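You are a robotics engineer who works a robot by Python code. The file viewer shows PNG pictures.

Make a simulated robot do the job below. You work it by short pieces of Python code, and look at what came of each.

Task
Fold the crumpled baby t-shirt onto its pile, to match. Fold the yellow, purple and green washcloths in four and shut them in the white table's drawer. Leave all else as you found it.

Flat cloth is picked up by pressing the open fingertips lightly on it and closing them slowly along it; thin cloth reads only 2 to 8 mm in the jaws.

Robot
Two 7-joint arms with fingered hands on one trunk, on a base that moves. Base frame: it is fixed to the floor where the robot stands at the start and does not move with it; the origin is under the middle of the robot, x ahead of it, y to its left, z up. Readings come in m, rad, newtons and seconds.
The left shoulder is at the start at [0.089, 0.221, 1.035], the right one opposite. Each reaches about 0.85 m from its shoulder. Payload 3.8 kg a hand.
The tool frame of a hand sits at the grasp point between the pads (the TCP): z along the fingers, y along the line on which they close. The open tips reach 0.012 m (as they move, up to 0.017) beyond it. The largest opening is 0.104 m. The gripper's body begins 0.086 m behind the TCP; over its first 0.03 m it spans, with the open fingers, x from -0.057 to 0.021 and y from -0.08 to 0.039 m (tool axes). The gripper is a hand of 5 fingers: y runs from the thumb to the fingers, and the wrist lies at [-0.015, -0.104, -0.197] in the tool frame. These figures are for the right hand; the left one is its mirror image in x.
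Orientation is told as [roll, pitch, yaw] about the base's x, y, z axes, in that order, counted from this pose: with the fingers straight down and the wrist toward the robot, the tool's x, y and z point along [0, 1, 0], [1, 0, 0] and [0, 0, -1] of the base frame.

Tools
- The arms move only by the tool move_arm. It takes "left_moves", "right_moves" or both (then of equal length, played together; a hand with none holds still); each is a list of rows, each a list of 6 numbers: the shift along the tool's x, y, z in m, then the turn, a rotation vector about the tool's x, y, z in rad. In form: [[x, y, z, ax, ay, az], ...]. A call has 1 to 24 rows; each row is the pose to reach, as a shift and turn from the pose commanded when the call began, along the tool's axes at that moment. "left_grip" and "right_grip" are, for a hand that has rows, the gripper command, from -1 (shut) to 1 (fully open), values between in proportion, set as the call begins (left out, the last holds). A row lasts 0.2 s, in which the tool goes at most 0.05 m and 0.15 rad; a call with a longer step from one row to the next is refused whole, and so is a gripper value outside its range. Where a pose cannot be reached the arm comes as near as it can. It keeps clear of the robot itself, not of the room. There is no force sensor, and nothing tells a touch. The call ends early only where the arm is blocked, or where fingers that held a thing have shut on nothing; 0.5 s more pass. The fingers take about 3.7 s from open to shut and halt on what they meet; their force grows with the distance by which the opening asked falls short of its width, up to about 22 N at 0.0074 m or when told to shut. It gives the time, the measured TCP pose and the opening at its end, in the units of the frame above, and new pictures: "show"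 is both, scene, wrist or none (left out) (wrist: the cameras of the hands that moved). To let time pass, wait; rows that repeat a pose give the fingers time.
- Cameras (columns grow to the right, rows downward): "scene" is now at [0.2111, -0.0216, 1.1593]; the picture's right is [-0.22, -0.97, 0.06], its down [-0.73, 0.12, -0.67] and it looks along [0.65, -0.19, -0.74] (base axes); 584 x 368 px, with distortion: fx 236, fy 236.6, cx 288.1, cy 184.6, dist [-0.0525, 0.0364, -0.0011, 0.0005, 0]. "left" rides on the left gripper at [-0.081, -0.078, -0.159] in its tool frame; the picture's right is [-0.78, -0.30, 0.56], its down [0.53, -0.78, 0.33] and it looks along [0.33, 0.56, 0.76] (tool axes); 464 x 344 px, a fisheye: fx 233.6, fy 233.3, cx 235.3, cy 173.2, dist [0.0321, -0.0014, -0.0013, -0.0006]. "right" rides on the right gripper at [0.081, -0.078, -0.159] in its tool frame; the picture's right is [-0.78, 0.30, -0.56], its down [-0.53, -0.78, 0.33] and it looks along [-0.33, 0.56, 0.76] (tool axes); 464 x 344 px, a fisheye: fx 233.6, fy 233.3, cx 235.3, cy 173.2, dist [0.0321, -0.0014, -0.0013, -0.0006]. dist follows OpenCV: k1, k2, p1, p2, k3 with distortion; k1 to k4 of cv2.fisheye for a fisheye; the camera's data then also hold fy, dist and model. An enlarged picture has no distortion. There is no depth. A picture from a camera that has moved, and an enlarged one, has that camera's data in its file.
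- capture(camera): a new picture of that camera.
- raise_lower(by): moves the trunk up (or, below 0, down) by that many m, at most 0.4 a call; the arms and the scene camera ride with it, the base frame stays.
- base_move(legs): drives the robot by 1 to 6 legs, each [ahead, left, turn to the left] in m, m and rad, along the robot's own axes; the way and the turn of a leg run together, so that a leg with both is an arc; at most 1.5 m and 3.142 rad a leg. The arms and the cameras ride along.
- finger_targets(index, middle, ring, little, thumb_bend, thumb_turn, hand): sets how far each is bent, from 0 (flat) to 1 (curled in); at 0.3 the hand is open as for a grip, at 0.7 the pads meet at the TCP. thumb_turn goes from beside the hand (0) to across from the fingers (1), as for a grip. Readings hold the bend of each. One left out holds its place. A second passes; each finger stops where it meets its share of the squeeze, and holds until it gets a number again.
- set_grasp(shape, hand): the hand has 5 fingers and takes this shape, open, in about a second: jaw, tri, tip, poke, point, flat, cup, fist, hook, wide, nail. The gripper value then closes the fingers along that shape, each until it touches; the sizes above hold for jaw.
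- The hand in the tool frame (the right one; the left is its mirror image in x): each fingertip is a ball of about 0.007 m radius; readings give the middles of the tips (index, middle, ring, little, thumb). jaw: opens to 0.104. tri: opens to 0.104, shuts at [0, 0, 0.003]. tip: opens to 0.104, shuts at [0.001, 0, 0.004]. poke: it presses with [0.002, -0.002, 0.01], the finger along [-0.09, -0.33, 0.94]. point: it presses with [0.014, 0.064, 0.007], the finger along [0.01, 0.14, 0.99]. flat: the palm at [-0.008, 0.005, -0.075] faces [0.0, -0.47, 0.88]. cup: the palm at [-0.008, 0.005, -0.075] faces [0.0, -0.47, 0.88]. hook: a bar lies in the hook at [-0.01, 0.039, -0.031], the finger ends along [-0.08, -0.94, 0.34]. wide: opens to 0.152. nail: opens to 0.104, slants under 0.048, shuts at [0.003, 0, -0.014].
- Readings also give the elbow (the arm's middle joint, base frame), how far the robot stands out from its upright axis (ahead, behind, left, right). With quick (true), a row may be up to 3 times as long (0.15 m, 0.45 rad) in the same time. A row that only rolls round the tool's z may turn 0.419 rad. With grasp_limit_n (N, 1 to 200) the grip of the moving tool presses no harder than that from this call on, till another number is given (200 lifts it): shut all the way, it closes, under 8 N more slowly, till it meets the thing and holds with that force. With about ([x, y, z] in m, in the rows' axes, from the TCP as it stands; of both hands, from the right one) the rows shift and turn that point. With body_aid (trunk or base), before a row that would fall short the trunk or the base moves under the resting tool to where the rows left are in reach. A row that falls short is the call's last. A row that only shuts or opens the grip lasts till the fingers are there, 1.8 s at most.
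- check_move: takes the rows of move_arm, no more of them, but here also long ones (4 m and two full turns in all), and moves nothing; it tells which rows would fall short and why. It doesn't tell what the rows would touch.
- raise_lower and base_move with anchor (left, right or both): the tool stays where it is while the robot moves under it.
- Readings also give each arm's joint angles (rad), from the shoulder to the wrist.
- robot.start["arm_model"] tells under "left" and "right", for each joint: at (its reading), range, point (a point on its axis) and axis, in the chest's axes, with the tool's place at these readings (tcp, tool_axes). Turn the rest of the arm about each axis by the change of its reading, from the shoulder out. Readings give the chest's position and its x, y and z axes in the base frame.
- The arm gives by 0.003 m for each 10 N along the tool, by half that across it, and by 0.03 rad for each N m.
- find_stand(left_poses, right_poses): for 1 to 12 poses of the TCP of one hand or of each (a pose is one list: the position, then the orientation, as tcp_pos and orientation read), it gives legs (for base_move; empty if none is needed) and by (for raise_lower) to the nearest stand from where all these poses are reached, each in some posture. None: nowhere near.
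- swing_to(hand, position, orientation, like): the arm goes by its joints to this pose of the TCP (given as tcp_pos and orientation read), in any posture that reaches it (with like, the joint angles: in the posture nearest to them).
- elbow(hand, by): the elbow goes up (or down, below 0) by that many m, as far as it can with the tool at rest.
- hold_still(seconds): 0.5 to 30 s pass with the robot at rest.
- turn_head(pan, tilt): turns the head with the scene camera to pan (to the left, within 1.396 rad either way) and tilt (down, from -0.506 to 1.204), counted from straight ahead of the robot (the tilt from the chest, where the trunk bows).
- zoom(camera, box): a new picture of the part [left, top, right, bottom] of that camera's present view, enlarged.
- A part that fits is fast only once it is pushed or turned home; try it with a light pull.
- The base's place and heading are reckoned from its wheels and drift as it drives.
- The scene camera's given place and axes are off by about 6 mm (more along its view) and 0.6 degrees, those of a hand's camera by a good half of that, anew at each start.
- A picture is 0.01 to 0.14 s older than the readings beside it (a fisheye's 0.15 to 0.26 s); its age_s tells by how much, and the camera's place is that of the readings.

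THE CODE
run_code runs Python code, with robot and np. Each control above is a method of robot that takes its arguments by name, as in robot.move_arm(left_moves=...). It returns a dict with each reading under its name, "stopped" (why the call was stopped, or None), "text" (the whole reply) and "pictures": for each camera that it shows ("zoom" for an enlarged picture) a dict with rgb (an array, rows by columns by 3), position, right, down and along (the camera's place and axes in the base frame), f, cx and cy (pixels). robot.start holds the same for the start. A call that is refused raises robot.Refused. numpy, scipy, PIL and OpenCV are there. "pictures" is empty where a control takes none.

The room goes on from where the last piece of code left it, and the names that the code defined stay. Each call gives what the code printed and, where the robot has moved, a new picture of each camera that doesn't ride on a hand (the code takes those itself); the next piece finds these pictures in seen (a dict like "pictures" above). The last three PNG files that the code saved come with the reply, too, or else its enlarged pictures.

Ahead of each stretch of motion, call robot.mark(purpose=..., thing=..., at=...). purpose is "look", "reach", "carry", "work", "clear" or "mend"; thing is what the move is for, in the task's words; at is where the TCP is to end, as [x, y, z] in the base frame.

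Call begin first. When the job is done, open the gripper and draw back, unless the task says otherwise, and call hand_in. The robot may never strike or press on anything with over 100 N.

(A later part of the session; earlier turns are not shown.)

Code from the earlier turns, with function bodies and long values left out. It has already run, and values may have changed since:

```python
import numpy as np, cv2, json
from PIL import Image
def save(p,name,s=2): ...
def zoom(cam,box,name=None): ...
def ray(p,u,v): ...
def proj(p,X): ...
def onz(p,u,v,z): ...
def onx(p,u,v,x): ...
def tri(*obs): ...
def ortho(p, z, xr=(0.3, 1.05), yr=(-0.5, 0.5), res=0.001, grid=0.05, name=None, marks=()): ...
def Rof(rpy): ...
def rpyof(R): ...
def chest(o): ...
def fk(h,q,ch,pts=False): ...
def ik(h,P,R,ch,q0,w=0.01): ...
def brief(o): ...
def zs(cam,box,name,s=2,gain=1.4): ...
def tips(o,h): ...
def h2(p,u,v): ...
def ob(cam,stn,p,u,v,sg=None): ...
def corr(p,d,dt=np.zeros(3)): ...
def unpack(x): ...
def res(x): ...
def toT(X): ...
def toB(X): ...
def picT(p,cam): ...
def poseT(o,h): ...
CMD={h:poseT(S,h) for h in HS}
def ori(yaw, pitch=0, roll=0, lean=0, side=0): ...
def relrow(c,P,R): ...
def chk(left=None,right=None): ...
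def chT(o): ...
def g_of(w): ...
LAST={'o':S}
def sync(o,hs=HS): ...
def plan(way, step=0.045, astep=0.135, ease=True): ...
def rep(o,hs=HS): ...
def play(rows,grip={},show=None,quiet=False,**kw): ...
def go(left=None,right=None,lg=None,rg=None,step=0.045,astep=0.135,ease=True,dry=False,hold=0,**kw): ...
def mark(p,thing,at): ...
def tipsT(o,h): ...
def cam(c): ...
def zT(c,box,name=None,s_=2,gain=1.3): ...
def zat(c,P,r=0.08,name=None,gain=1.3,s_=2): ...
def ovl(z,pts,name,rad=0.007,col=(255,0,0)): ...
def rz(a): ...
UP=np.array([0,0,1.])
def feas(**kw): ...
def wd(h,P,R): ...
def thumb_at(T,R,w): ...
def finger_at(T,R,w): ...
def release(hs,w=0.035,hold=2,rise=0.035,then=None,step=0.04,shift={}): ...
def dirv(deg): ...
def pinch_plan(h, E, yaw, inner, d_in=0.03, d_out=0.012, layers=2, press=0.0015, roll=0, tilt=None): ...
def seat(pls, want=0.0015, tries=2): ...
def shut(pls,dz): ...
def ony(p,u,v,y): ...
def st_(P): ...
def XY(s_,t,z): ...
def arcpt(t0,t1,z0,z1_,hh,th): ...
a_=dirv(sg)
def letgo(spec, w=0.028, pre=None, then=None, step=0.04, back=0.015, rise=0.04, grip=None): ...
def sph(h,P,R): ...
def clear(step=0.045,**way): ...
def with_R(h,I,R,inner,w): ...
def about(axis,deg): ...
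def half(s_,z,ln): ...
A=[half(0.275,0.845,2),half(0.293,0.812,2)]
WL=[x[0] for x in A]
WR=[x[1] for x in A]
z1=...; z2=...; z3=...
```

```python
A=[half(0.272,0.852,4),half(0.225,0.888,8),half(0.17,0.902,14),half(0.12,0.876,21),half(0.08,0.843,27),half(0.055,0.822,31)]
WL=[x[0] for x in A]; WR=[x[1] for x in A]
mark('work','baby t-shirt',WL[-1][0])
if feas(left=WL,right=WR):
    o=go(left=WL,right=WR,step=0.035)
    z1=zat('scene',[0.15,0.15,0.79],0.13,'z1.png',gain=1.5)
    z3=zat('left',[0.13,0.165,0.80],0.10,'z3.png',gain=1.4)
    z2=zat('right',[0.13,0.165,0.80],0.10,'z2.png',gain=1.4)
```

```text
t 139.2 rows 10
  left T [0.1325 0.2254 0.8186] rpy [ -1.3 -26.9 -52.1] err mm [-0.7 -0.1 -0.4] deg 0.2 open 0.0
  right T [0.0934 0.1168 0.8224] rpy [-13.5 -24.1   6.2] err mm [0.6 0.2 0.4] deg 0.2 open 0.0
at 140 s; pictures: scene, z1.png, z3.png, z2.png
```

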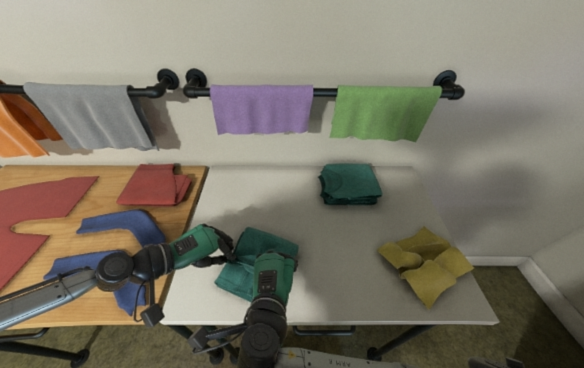

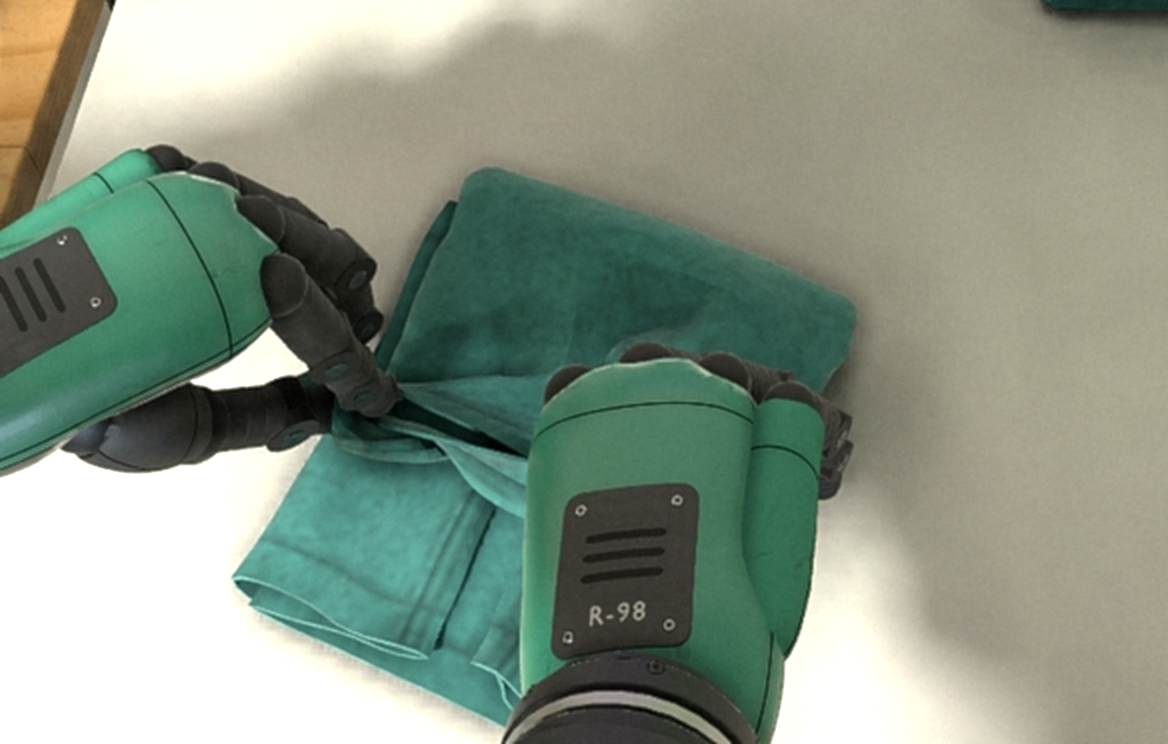

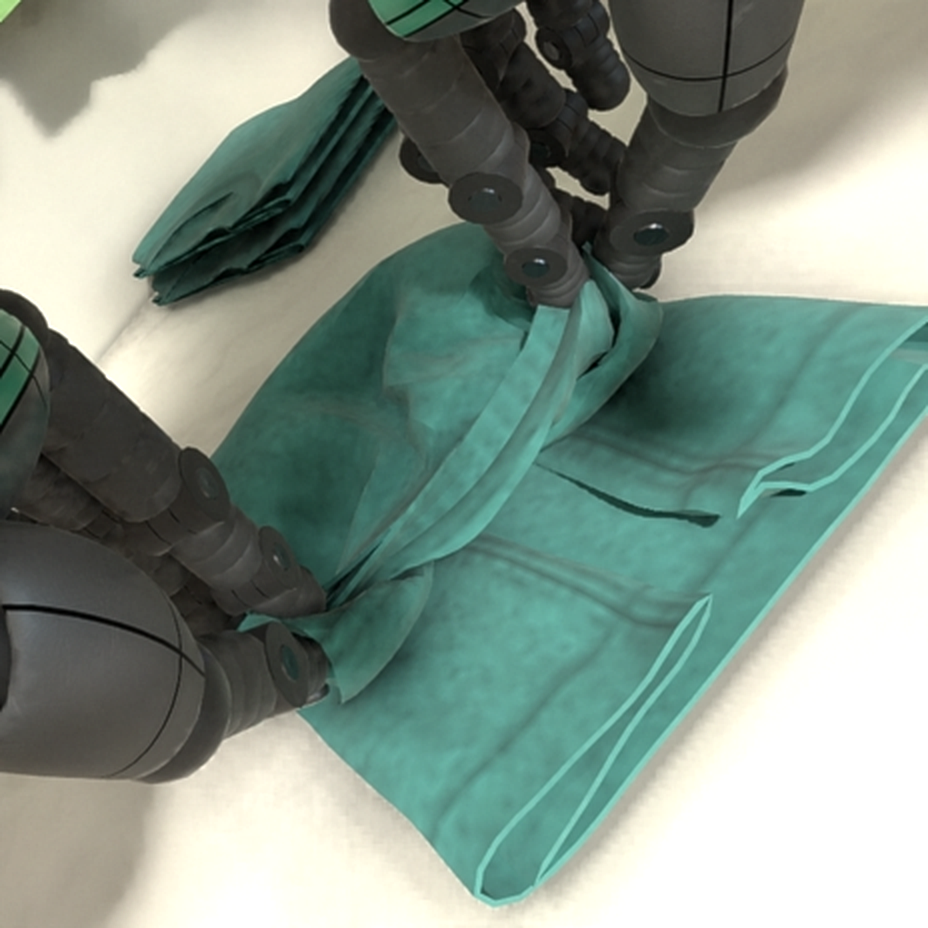

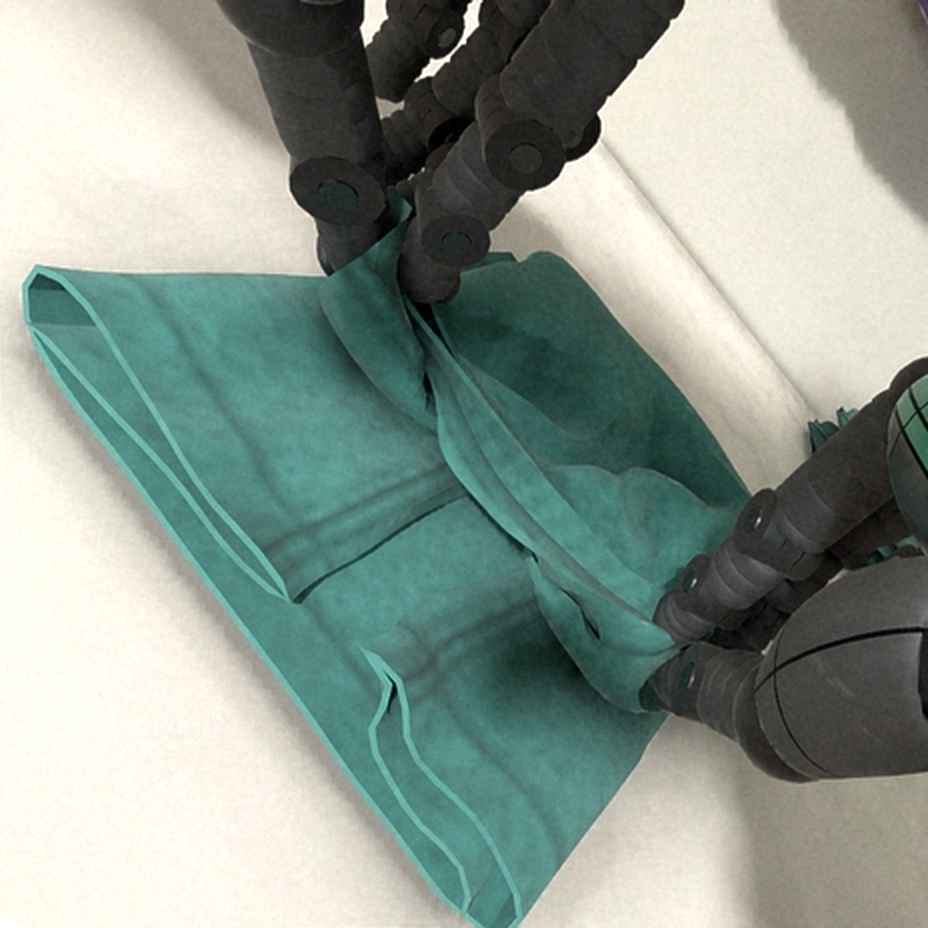

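```python
for n,ob_ in dict(foldL=[(z1,484,169),(z2,545,252)],hemL=[(z1,233,578),(z3,497,905),(z2,28,275)],flapL=[(z1,433,657),(z3,710,596),(z2,288,598)],cuff=[(z1,455,201),(z2,513,253)]).items():
    X_,e=tri(*ob_); print(n,X_,st_(X_),e)
print(st_(onz(z1,484,169,0.797)),st_(onz(z1,660,218,0.797)),st_(onz(z1,855,307,0.797)),st_(onz(z1,500,722,0.786)),st_(onz(z1,255,608,0.786)))
```

```text
foldL [0.2186 0.1972 0.8111] [0.145  0.0624 0.8111] [0.0044 0.0044]
hemL [0.0762 0.2583 0.7941] [-0.0098  0.0703  0.7941] [0.0027 0.0039 0.0031]
flapL [0.0569 0.1943 0.7893] [-0.0057  0.0035  0.7893] [0.0023 0.002  0.0034]
cuff [0.207  0.2055 0.8074] [0.1312 0.0661 0.8074] [0.0032 0.0032]
[0.1528 0.0635 0.797 ] [ 0.1561 -0.0055  0.797 ] [ 0.1466 -0.0828  0.797 ] [-0.0144 -0.0254  0.786 ] [-0.0109  0.061   0.786 ]
at 140 s; pictures: none, as the robot has not moved
```

```python
A=[half(0.043,0.817,33),half(0.033,0.812,34)]
WL=[x[0] for x in A]; WR=[x[1] for x in A]
clear(left=WL,right=WR)
if feas(left=WL,right=WR):
    o=go(left=WL,right=WR,step=0.012)
    z1=zat('scene',[0.15,0.15,0.79],0.13,'z1.png',gain=1.5)
    z3=zat('left',[0.12,0.165,0.80],0.10,'z3.png',gain=1.4)
    z2=zat('right',[0.12,0.165,0.80],0.10,'z2.png',gain=1.4)
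```

```text
hands 0.025 0 [5, 5] rail/cloths (0.256, 0, 1) table (0.025, 0, 7) rows 1
t 144.6 rows 3
  left T [0.1114 0.2327 0.8089] rpy [  0.8 -29.6 -53.2] err mm [-1.1 -0.4 -0.1] deg 0.2 open 0.0
  right T [0.0728 0.125  0.8127] rpy [-15.  -27.1   6.7] err mm [0.5 0.8 0.7] deg 0.4 open 0.0
at 145 s; pictures: scene, z1.png, z3.png, z2.png
```

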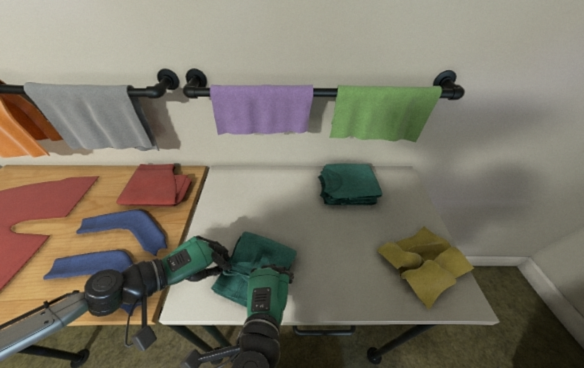

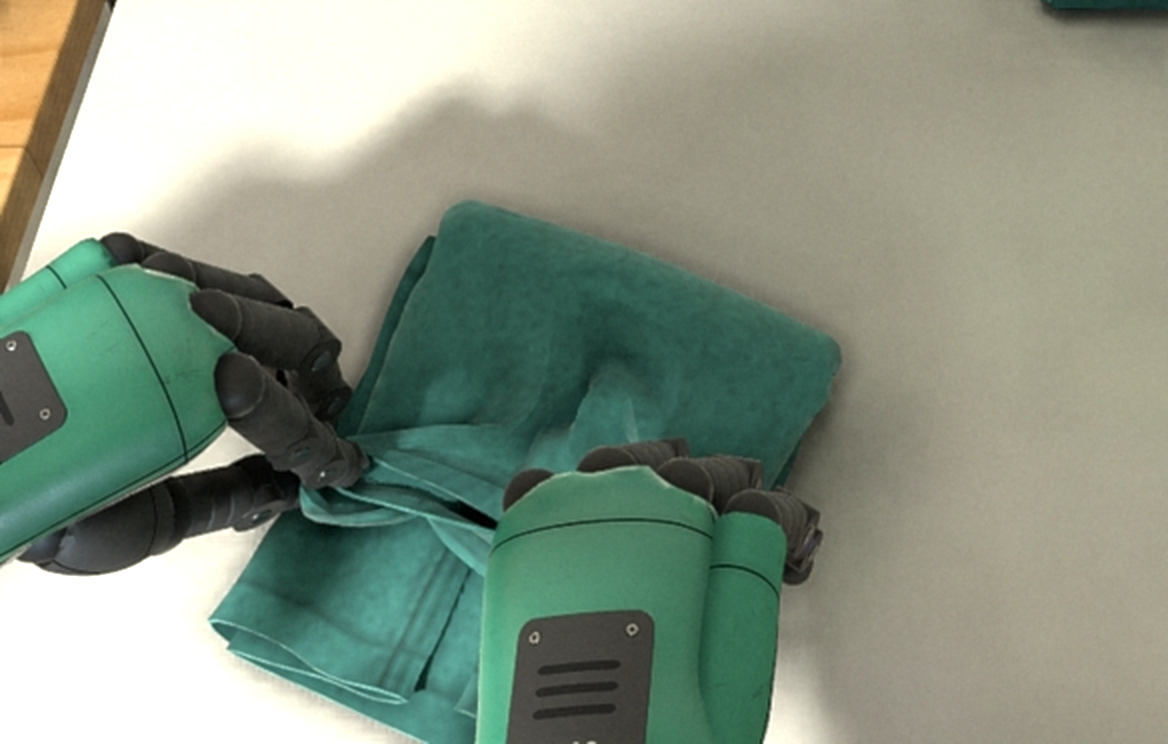

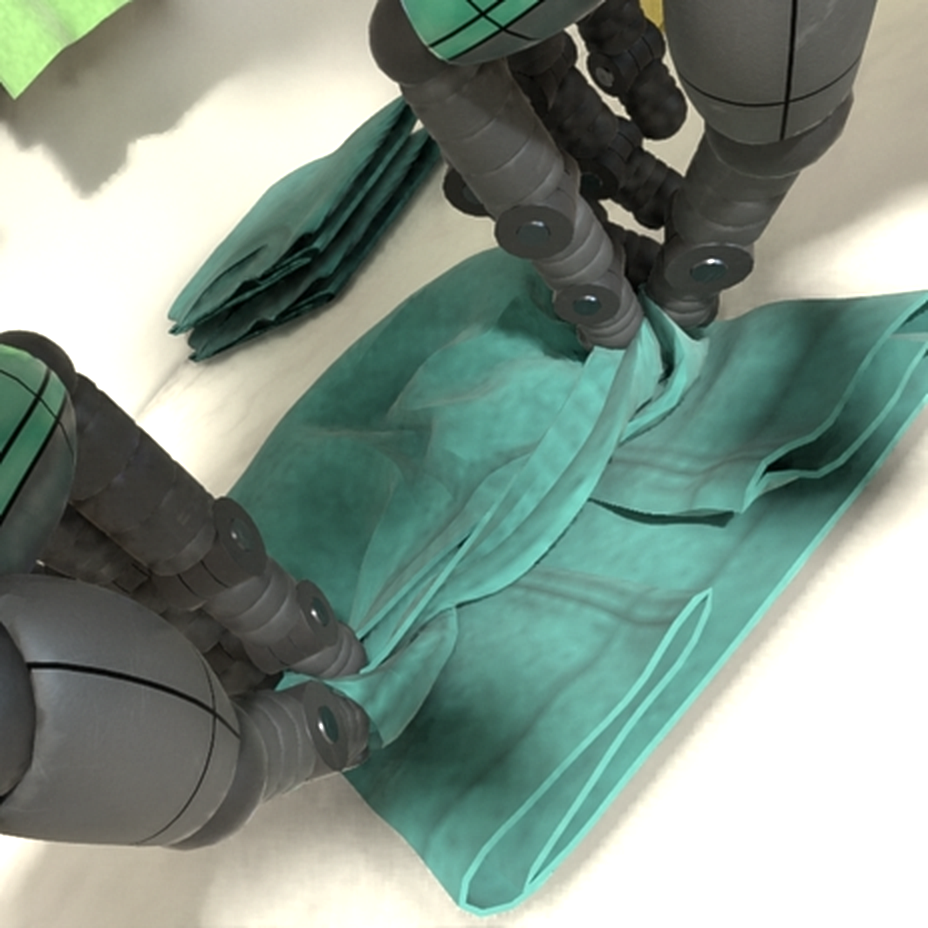

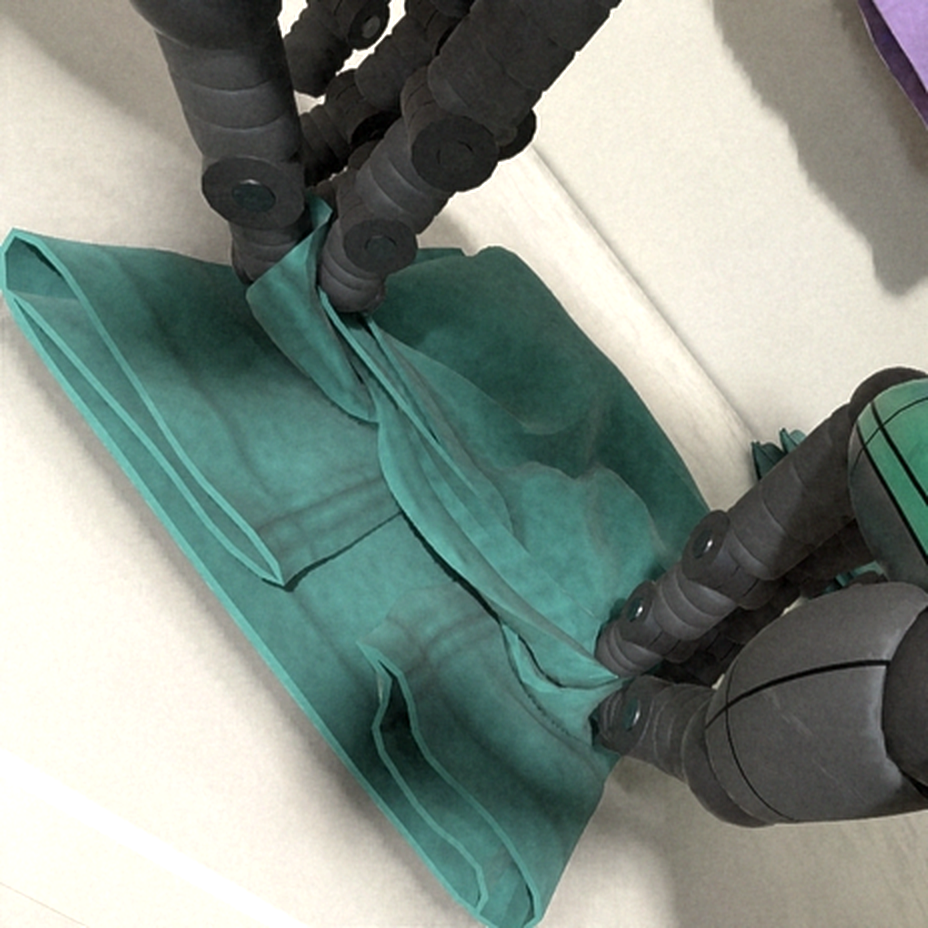

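```python
A=[half(0.036,0.835,34),half(0.032,0.846,34),half(0.022,0.832,34),half(0.018,0.813,34)]
WL=[x[0] for x in A]; WR=[x[1] for x in A]
if feas(left=WL,right=WR):
    o=go(left=WL,right=WR,step=0.015)
    z2=zat('right',[0.11,0.17,0.80],0.10,'z2.png',gain=1.4)
    mark('clear','baby t-shirt',CMD['left'][0]+UP*0.05)
    o=letgo({'left':('thumb',-a_),'right':('thumb',-a_)},w=0.024,back=0.018,rise=0.045)
    z1=zat('scene',[0.14,0.16,0.79],0.13,'z1.png',gain=1.5)
    z3=zat('left',[0.11,0.17,0.80],0.10,'z3.png',gain=1.4)
    z2=zat('right',[0.11,0.17,0.80],0.10,'z2.png',gain=1.4)
```

```text
t 146.3 rows 6
  left T [0.0971 0.2381 0.8097] rpy [  0.8 -29.5 -53.3] err mm [-1.4 -0.3 -0.3] deg 0.3 open 0.0
  right T [0.0582 0.1306 0.8136] rpy [-14.9 -27.    6.6] err mm [0.  1.2 0.6] deg 0.2 open 0.0
t 148.3 rows 7
  left T [0.0812 0.2381 0.8613] rpy [  0.7 -29.5 -52.8] err mm [-1.5 -0.   0.4] deg 0.3 open 0.0239
  right T [0.0469 0.1394 0.8634] rpy [-14.9 -27.    6.6] err mm [ 0.1  0.6 -0. ] deg 0.3 open 0.0246
at 149 s; pictures: scene, z1.png, z3.png, z2.png
```

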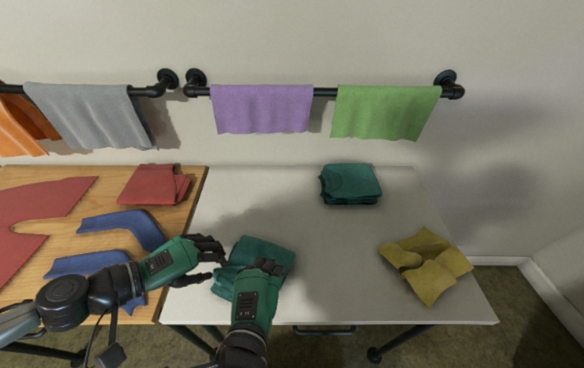

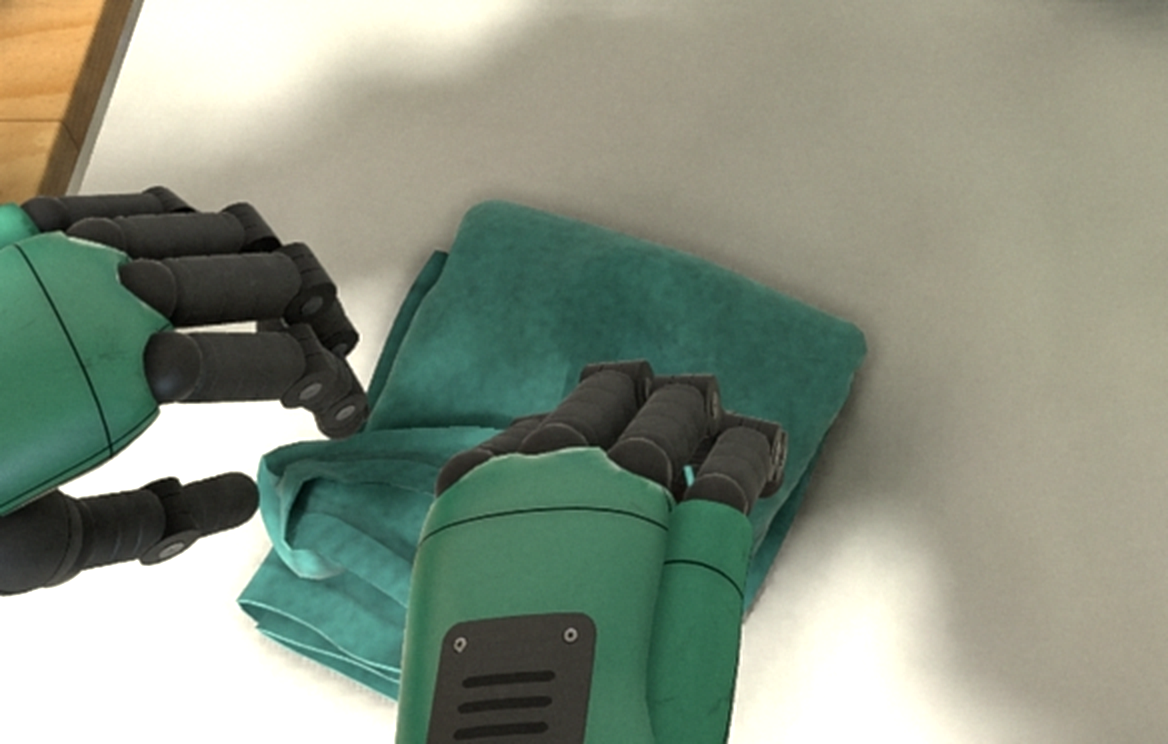

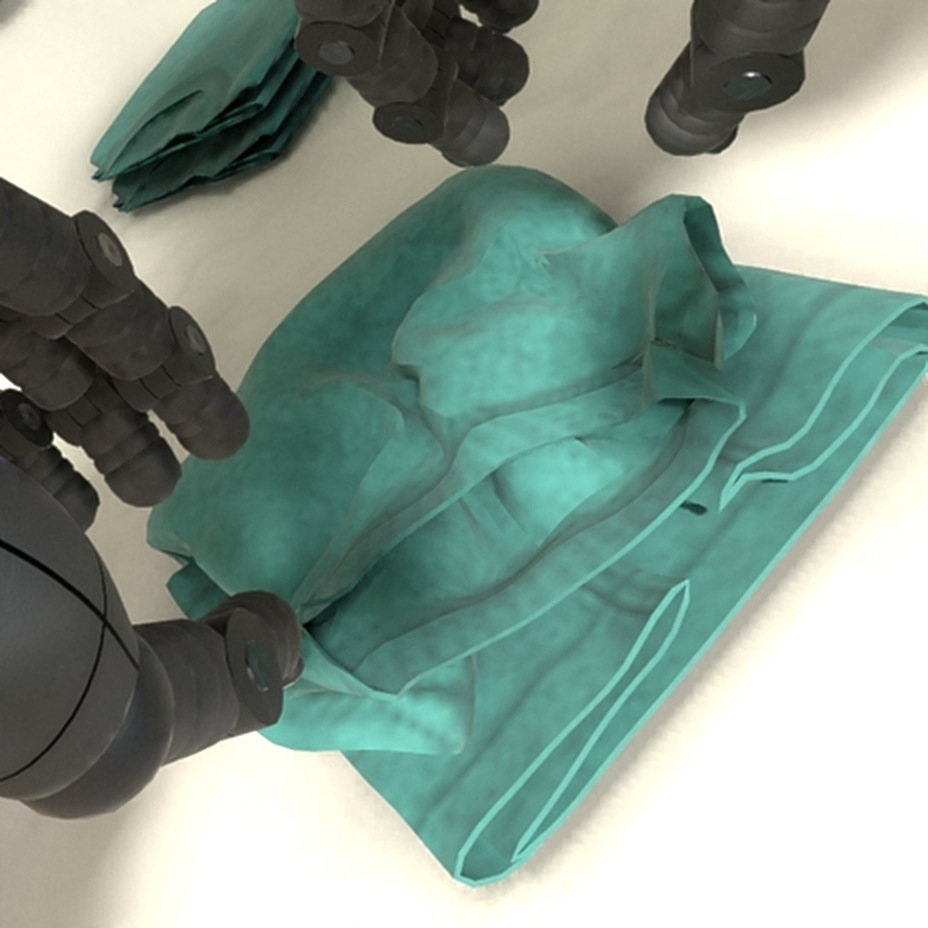

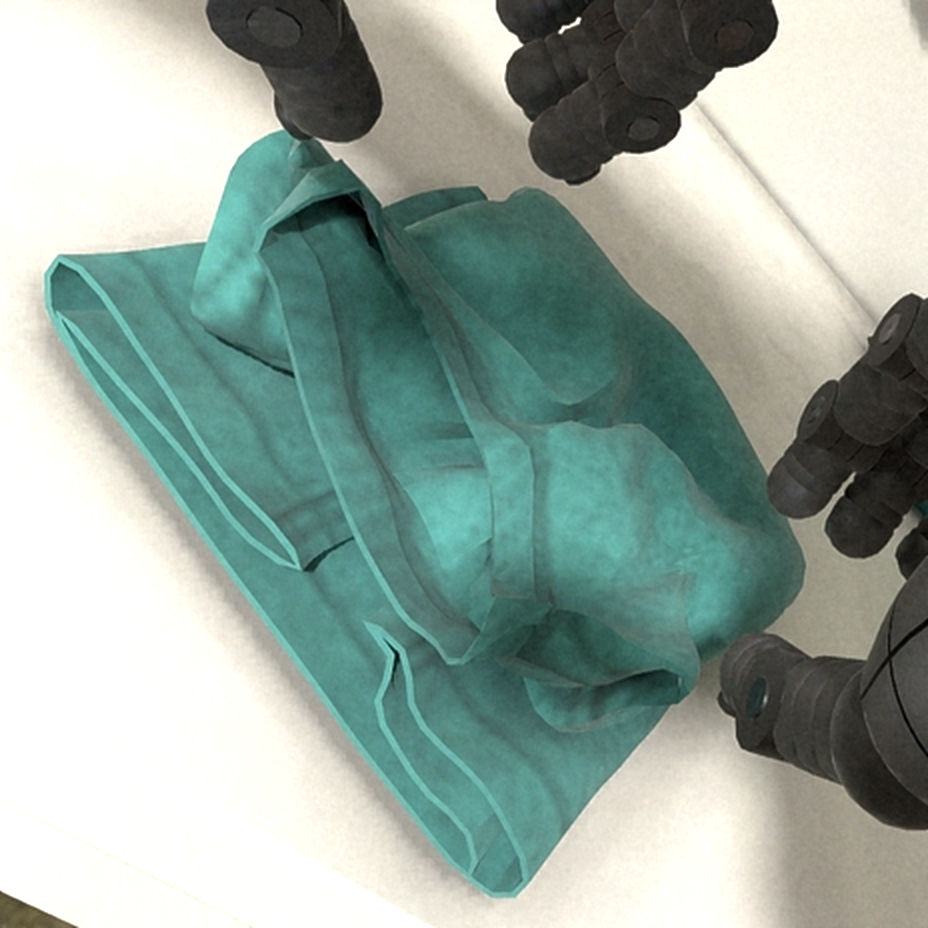

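```python
for n,ob_ in dict(foldL=[(z1,484,203),(z2,527,188)],hemL=[(z1,238,602),(z3,470,884),(z2,55,258)],hemR=[(z3,927,300),(z2,505,895)],tipR=[(z3,743,405),(z2,455,664)],tipL=[(z3,395,693),(z2,262,240)],shR=[(z3,690,197),(z2,690,690)],shL=[(z1,270,452),(z2,290,135)],shL2=[(z1,305,578),(z3,465,750),(z2,193,310)],bulge=[(z3,398,345),(z2,620,424)],front=[(z3,470,432),(z2,520,440)]).items():
    X_,e=tri(*ob_); print(n,X_,st_(X_),e)
print(st_(onz(z1,484,203,0.797)),st_(onz(z1,680,258,0.797)),st_(onz(z1,864,340,0.797)))
for yw,ln in [(80,42),(70,40),(60,35)]:
    Rf=ori(yw,lean=ln); Ri=rz(68)@Rf
    W=[([0.12,0.05,0.89],ori(50,pitch=-10)),([0.17,0.13,0.86],rz(35)@Rf),(XY(0.115,0,0.80),Ri),(XY(0.10,0,0.96),Ri),([0.25,0.02,0.97],Rf),([0.385,0.0,0.97],Rf),([0.385,-0.17,0.835],Rf)]
    print(yw,ln,[wd('right',*w) for w in W],chk(right=W).split('\n')[0])
```

```text
foldL [0.197  0.207  0.8061] [0.1213 0.0641 0.8061] [0.0042 0.0042]
hemL [0.0604 0.2638 0.7948] [-0.0265  0.0699  0.7948] [0.0022 0.0044 0.0042]
hemR [0.002  0.1459 0.8027] [-0.0404 -0.0609  0.8027] [0.0001 0.0001]
tipR [0.0218 0.1785 0.8163] [-0.0331 -0.0234  0.8163] [0.0016 0.0016]
tipL [0.0562 0.2471 0.8303] [-0.0247  0.0528  0.8303] [0.0027 0.0027]
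shR [0.0343 0.139  0.8327] [-0.0077 -0.0562  0.8327] [0.0016 0.0016]
shL [0.0957 0.255  0.826 ] [0.0096 0.0739 0.826 ] [0.0025 0.0025]
shL2 [0.0664 0.2435 0.7998] [-0.0138  0.053   0.7998] [0.002  0.0036 0.0039]
bulge [0.0943 0.1687 0.8306] [ 0.0383 -0.0075  0.8306] [0.0003 0.0003]
front [0.0715 0.1877 0.8237] [0.0103 0.0024 0.8237] [0.0018 0.0018]
[0.1255 0.0632 0.797 ] [ 0.1295 -0.0119  0.797 ] [ 0.1225 -0.0829  0.797 ]
80 42 [0.317, 0.418, 0.532, 0.464, 0.364, 0.493, 0.552] every row is in reach
70 40 [0.317, 0.414, 0.529, 0.458, 0.358, 0.486, 0.546] every row is in reach
60 35 [0.317, 0.41, 0.524, 0.453, 0.356, 0.484, 0.543] every row is in reach
at 149 s; pictures: scene
```

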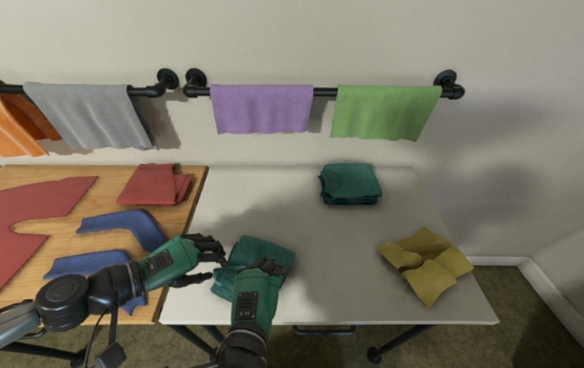

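```python
p=cam('scene'); save(p['rgb'],'s.png') if False else None
z=zat('scene',XY(0.05,0,0.80),0.16,'z1.png',1.0)
```

```text
at 149 s; pictures: z1.png
```

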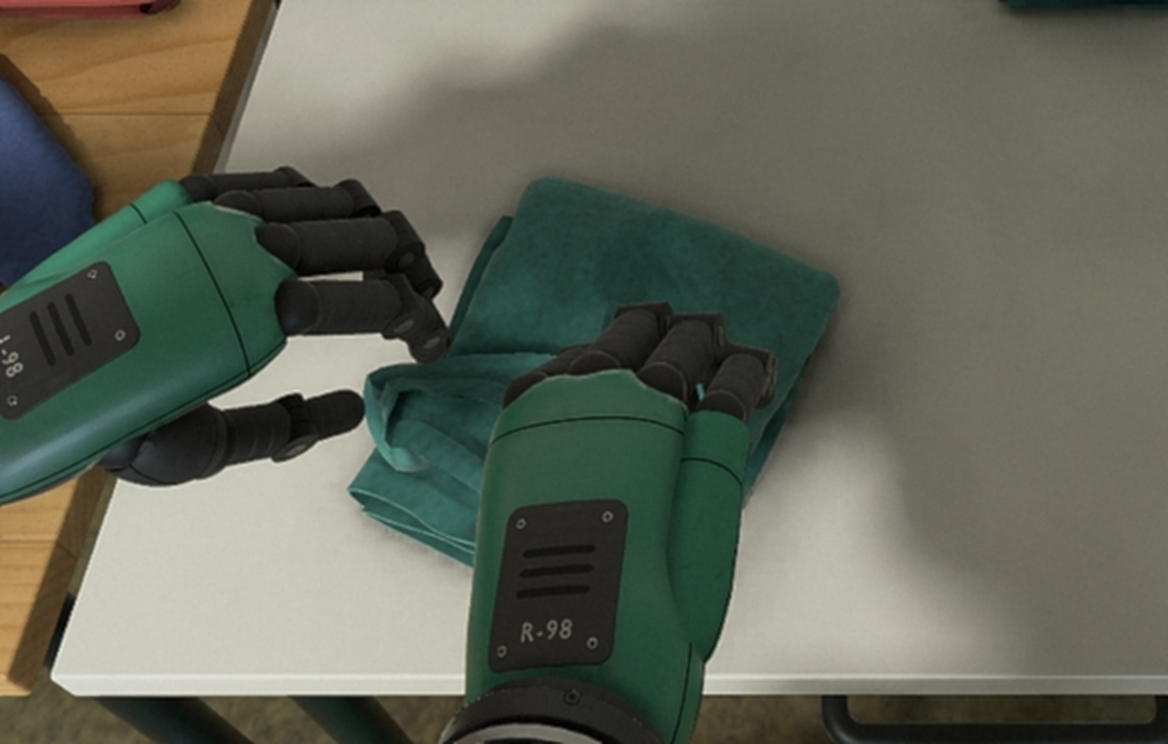

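```python
zl=zat('left',XY(0.04,0,0.80),0.14,'z1.png',1.3)
zr=zat('right',XY(0.04,0,0.80),0.14,'z2.png',1.3)
p=cam('scene'); Image.fromarray(cv2.resize(p['rgb'],None,fx=2,fy=2,interpolation=cv2.INTER_CUBIC)).save('z3.png')
o=LAST['o']; brief(o)
```

```text
t 148.3 stopped None
  left [0.5042, 0.216, 0.8613] [0.012, -0.515, -0.659] open 0.0239 q [-0.522, 1.337, -0.136, 2.278, 2.327, -0.101, -1.496]
  right [0.4966, 0.1118, 0.8634] [-0.26, -0.471, 0.377] open 0.0246 q [0.346, 0.211, -1.463, 2.061, -0.885, -1.765, 1.075]
  base [0.2092, -0.0184, 0.251] chest [0.2025, -0.0208, 1.2053] [0.9645, 0.2497, -0.086] trunk [-0.277, 0.179]
at 149 s; pictures: z1.png, z2.png, z3.png
```

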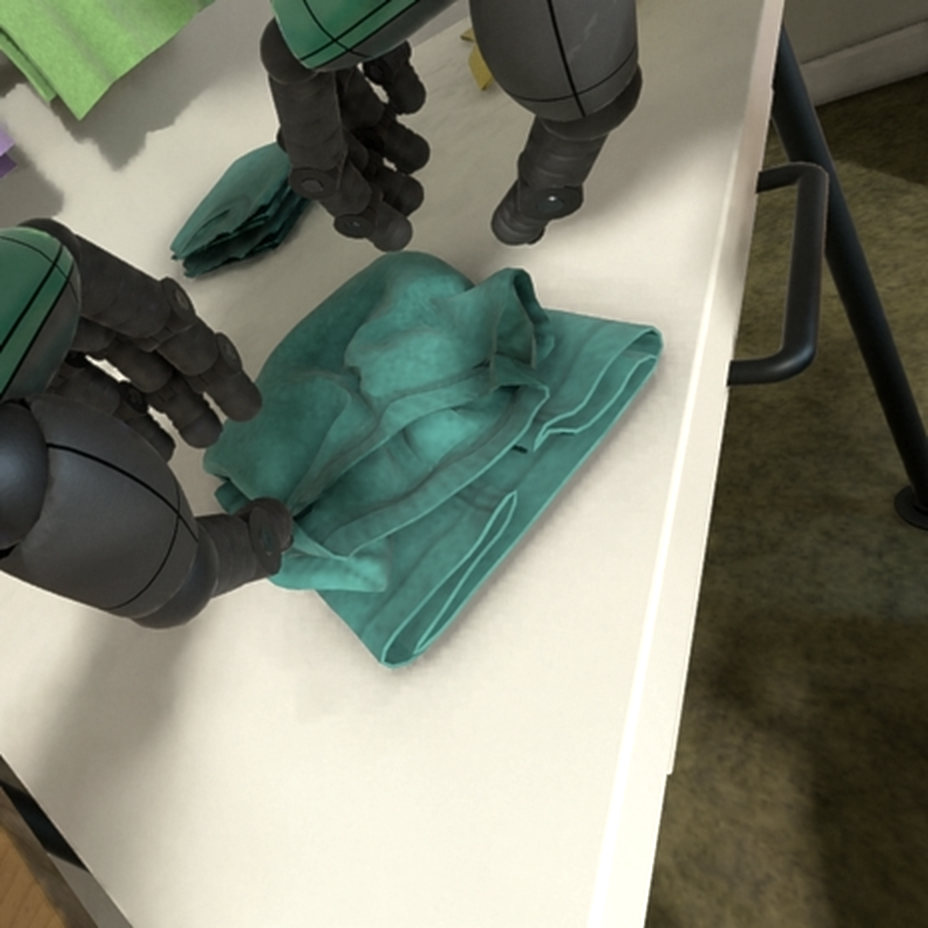

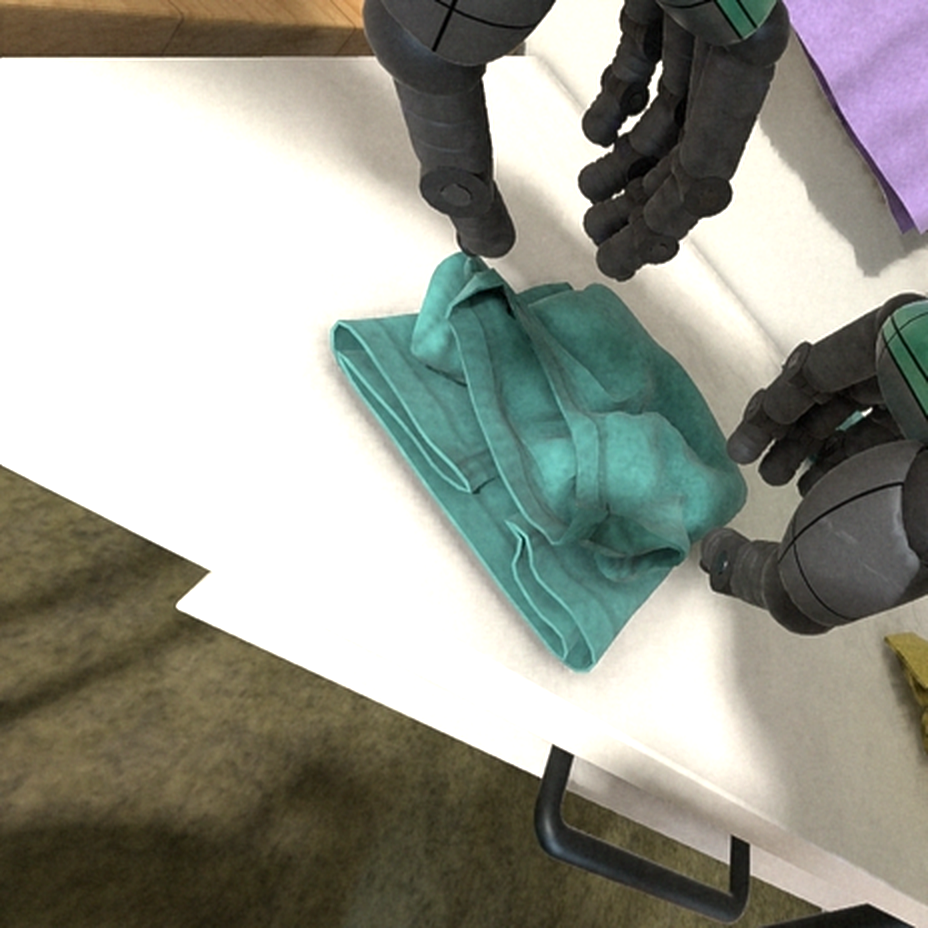

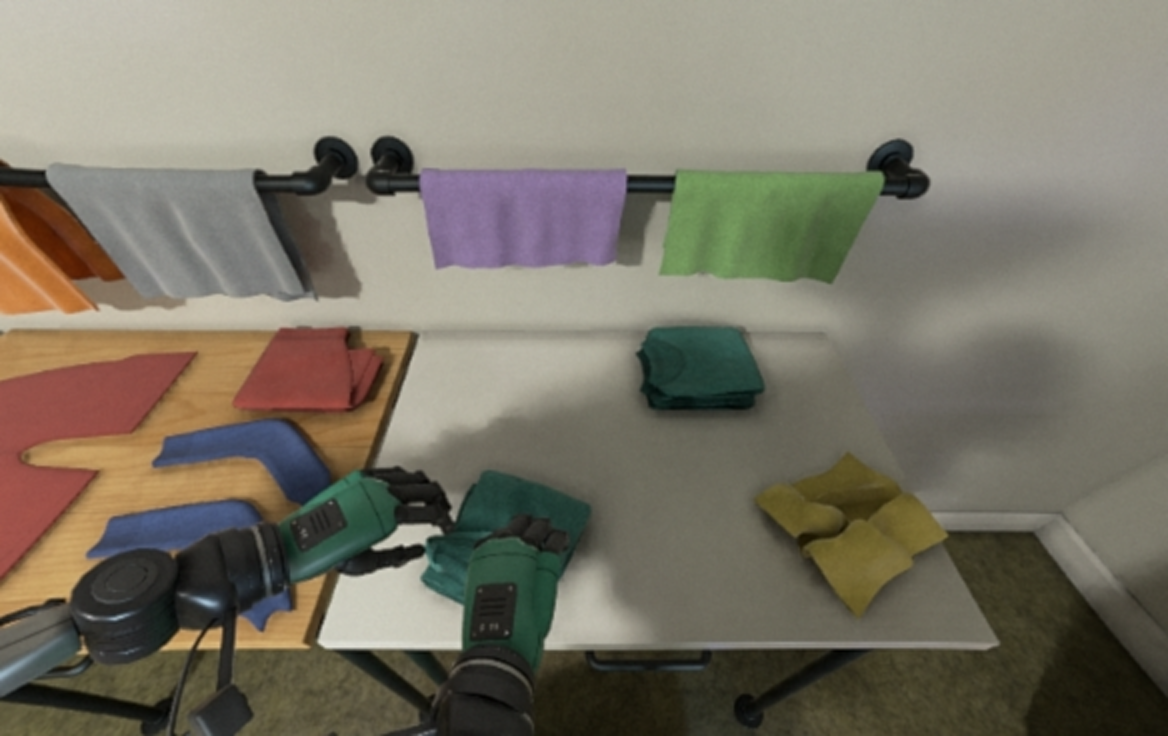

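```python
for nm,a,b in (('hemL',(390,665),(335,325)),('hemR',(660,335),(585,668)),('Rcurl top',(520,270),(688,550)),('collar R tip',(545,385),(560,543)),('Llump',(385,580),(425,355)),('front collar mid',(385,410),(575,415))):
    P=tri((zl,*a),(zr,*b)); print(nm,P,st_(P[0] if isinstance(P,tuple) else P))
a1=zat('right',XY(0.0,0.06,0.815),0.055,'z1.png',1.3)
a2=zat('left',XY(0.0,-0.05,0.815),0.06,'z2.png',1.3)
a3=zat('scene',XY(0.0,0.05,0.815),0.06,'z3.png',1.6)
```

```text
hemL (array([0.049 , 0.2648, 0.806 ]), array([0.0024, 0.0024])) [-0.0376  0.0669  0.806 ]
hemR (array([0.0019, 0.1463, 0.8019]), array([0.0017, 0.0017])) [-0.0406 -0.0606  0.8019]
Rcurl top (array([0.0296, 0.1454, 0.8388]), array([0.0031, 0.0031])) [-0.0143 -0.0518  0.8388]
collar R tip (array([0.0222, 0.1778, 0.8175]), array([0.0015, 0.0015])) [-0.0325 -0.024   0.8175]
Llump (array([0.0585, 0.2431, 0.8095]), array([0.0026, 0.0026])) [-0.0211  0.0499  0.8095]
front collar mid (array([0.0669, 0.1943, 0.8267]), array([0.0001, 0.0001])) [0.0037 0.007  0.8267]
at 149 s; pictures: z1.png, z2.png, z3.png
```

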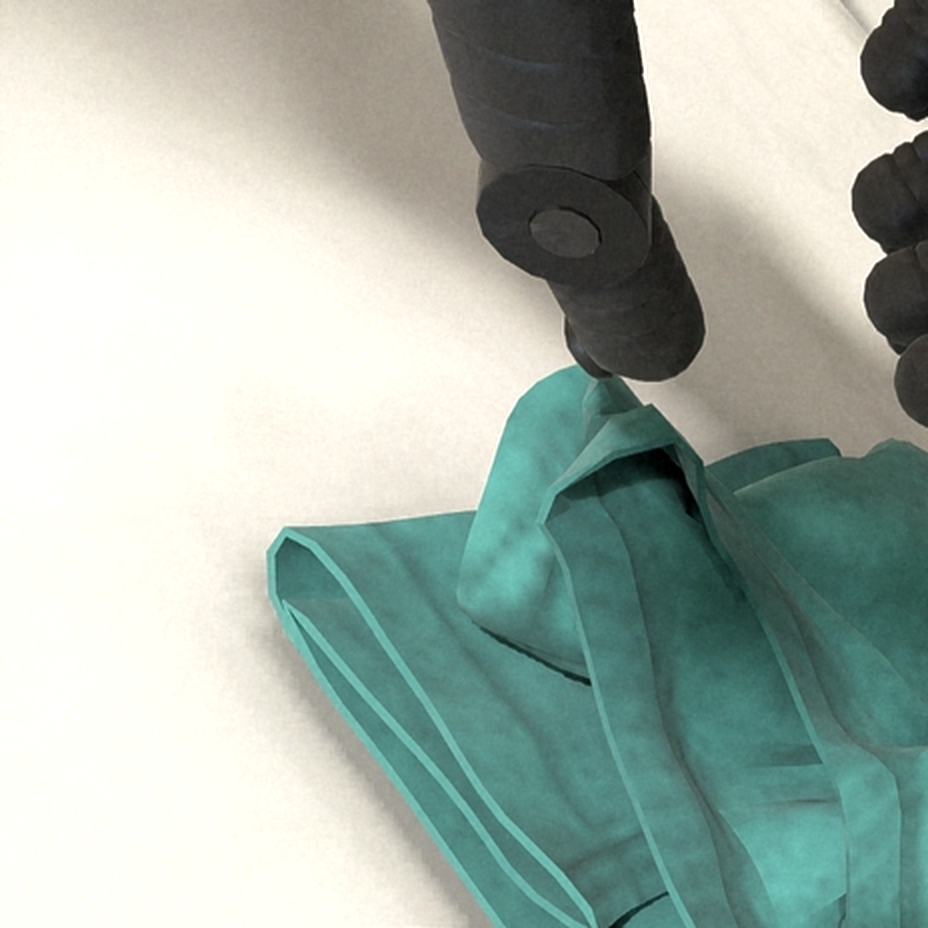

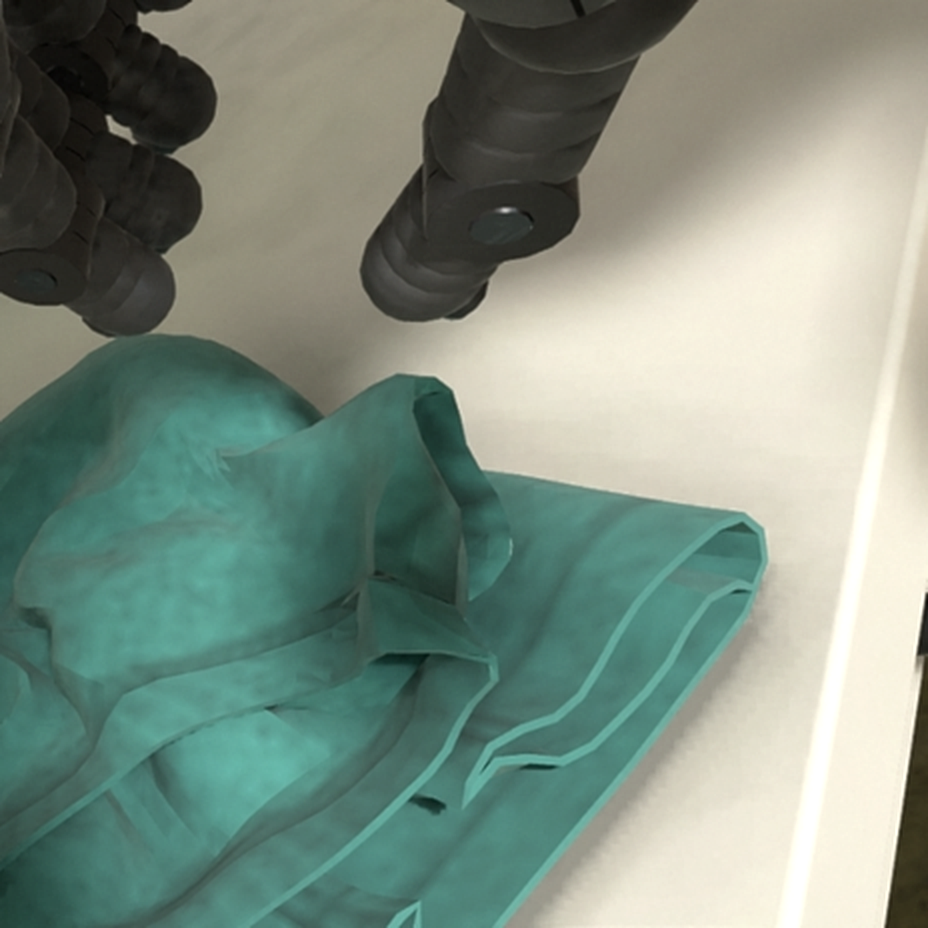

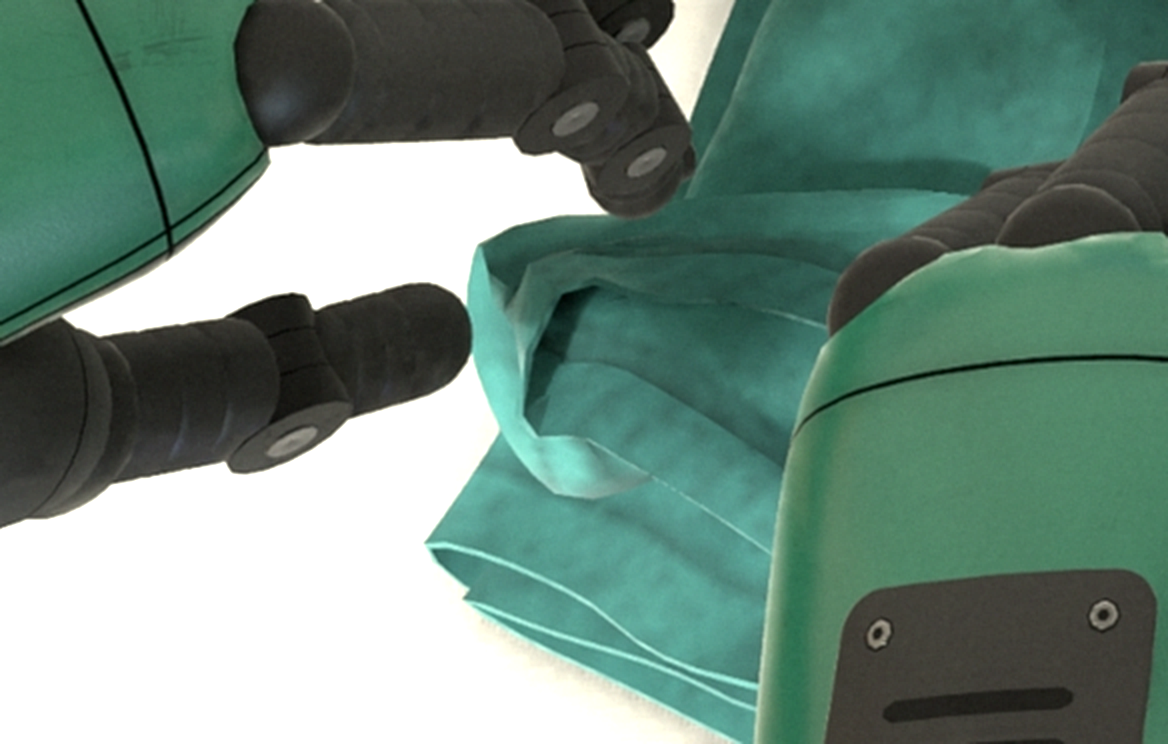

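```python
zs=zat('scene',XY(0.05,0,0.80),0.16,None,1.0)
for uv in ((535,180),(838,277),(690,222),(350,490)):
    P=onz(zs,*uv,0.80); print(uv,P,st_(P))
zp=zat('scene',(0.385,-0.1,0.81),0.13,'z1.png',1.6)
for y0,pt in ((90,-10),(85,-7),(80,-3),(75,0)):
    R0=ori(y0,pitch=pt,lean=40); Rg=rz(67)@R0
    print(y0,pt,'y',Rg[:,1].round(2),np.degrees(np.arctan2(Rg[1,1],Rg[0,1])).round(1),'wd',wd('right',XY(0.11,0,0.80),Rg),wd('right',np.array([0.385,0,0.965]),R0),wd('right',np.array([0.385,-0.17,0.835]),R0))
    way=[(XY(0.11,-0.01,0.86),Rg),(XY(0.11,0,0.80),Rg),(XY(0.10,0,0.97),Rg),((0.385,0,0.965),R0),((0.385,-0.17,0.835),ori(y0,pitch=pt-20,lean=40))]
    print(feas(right=way))
```

```text
(535, 180) [0.1981 0.2067 0.8   ] [0.1225 0.0641 0.8   ]
(838, 277) [0.1497 0.0687 0.8   ] [ 0.1249 -0.0821  0.8   ]
(690, 222) [0.1765 0.1344 0.8   ] [ 0.1273 -0.0112  0.8   ]
(350, 490) [0.0601 0.2598 0.8   ] [-0.0254  0.0661  0.8   ]
Traceback (most recent call last):
  File "code92", line 5, in <module>
    zp=zat('scene',(0.385,-0.1,0.81),0.13,'z1.png',1.6)
  File "code19", line 60, in zat
    return zT(c,[max(0,uv[0]-kx),max(0,uv[1]-k),min(W,uv[0]+kx),min(H,uv[1]+k)],name,s_,gain)
  File "code19", line 56, in zT
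    def zT(c,box,name=None,s_=2,gain=1.3): return picT(zs(c,[int(x) for x in box],name or 'tmp.png',s_,gain),c)
                                                       ~~^^^^^^^^^^^^^^^^^^^^^^^^^^^^^^^^^^^^^^^^^^^^^^^^^^^
TypeError: 'dict' object is not callable
at 149 s; pictures: tmp.png
```

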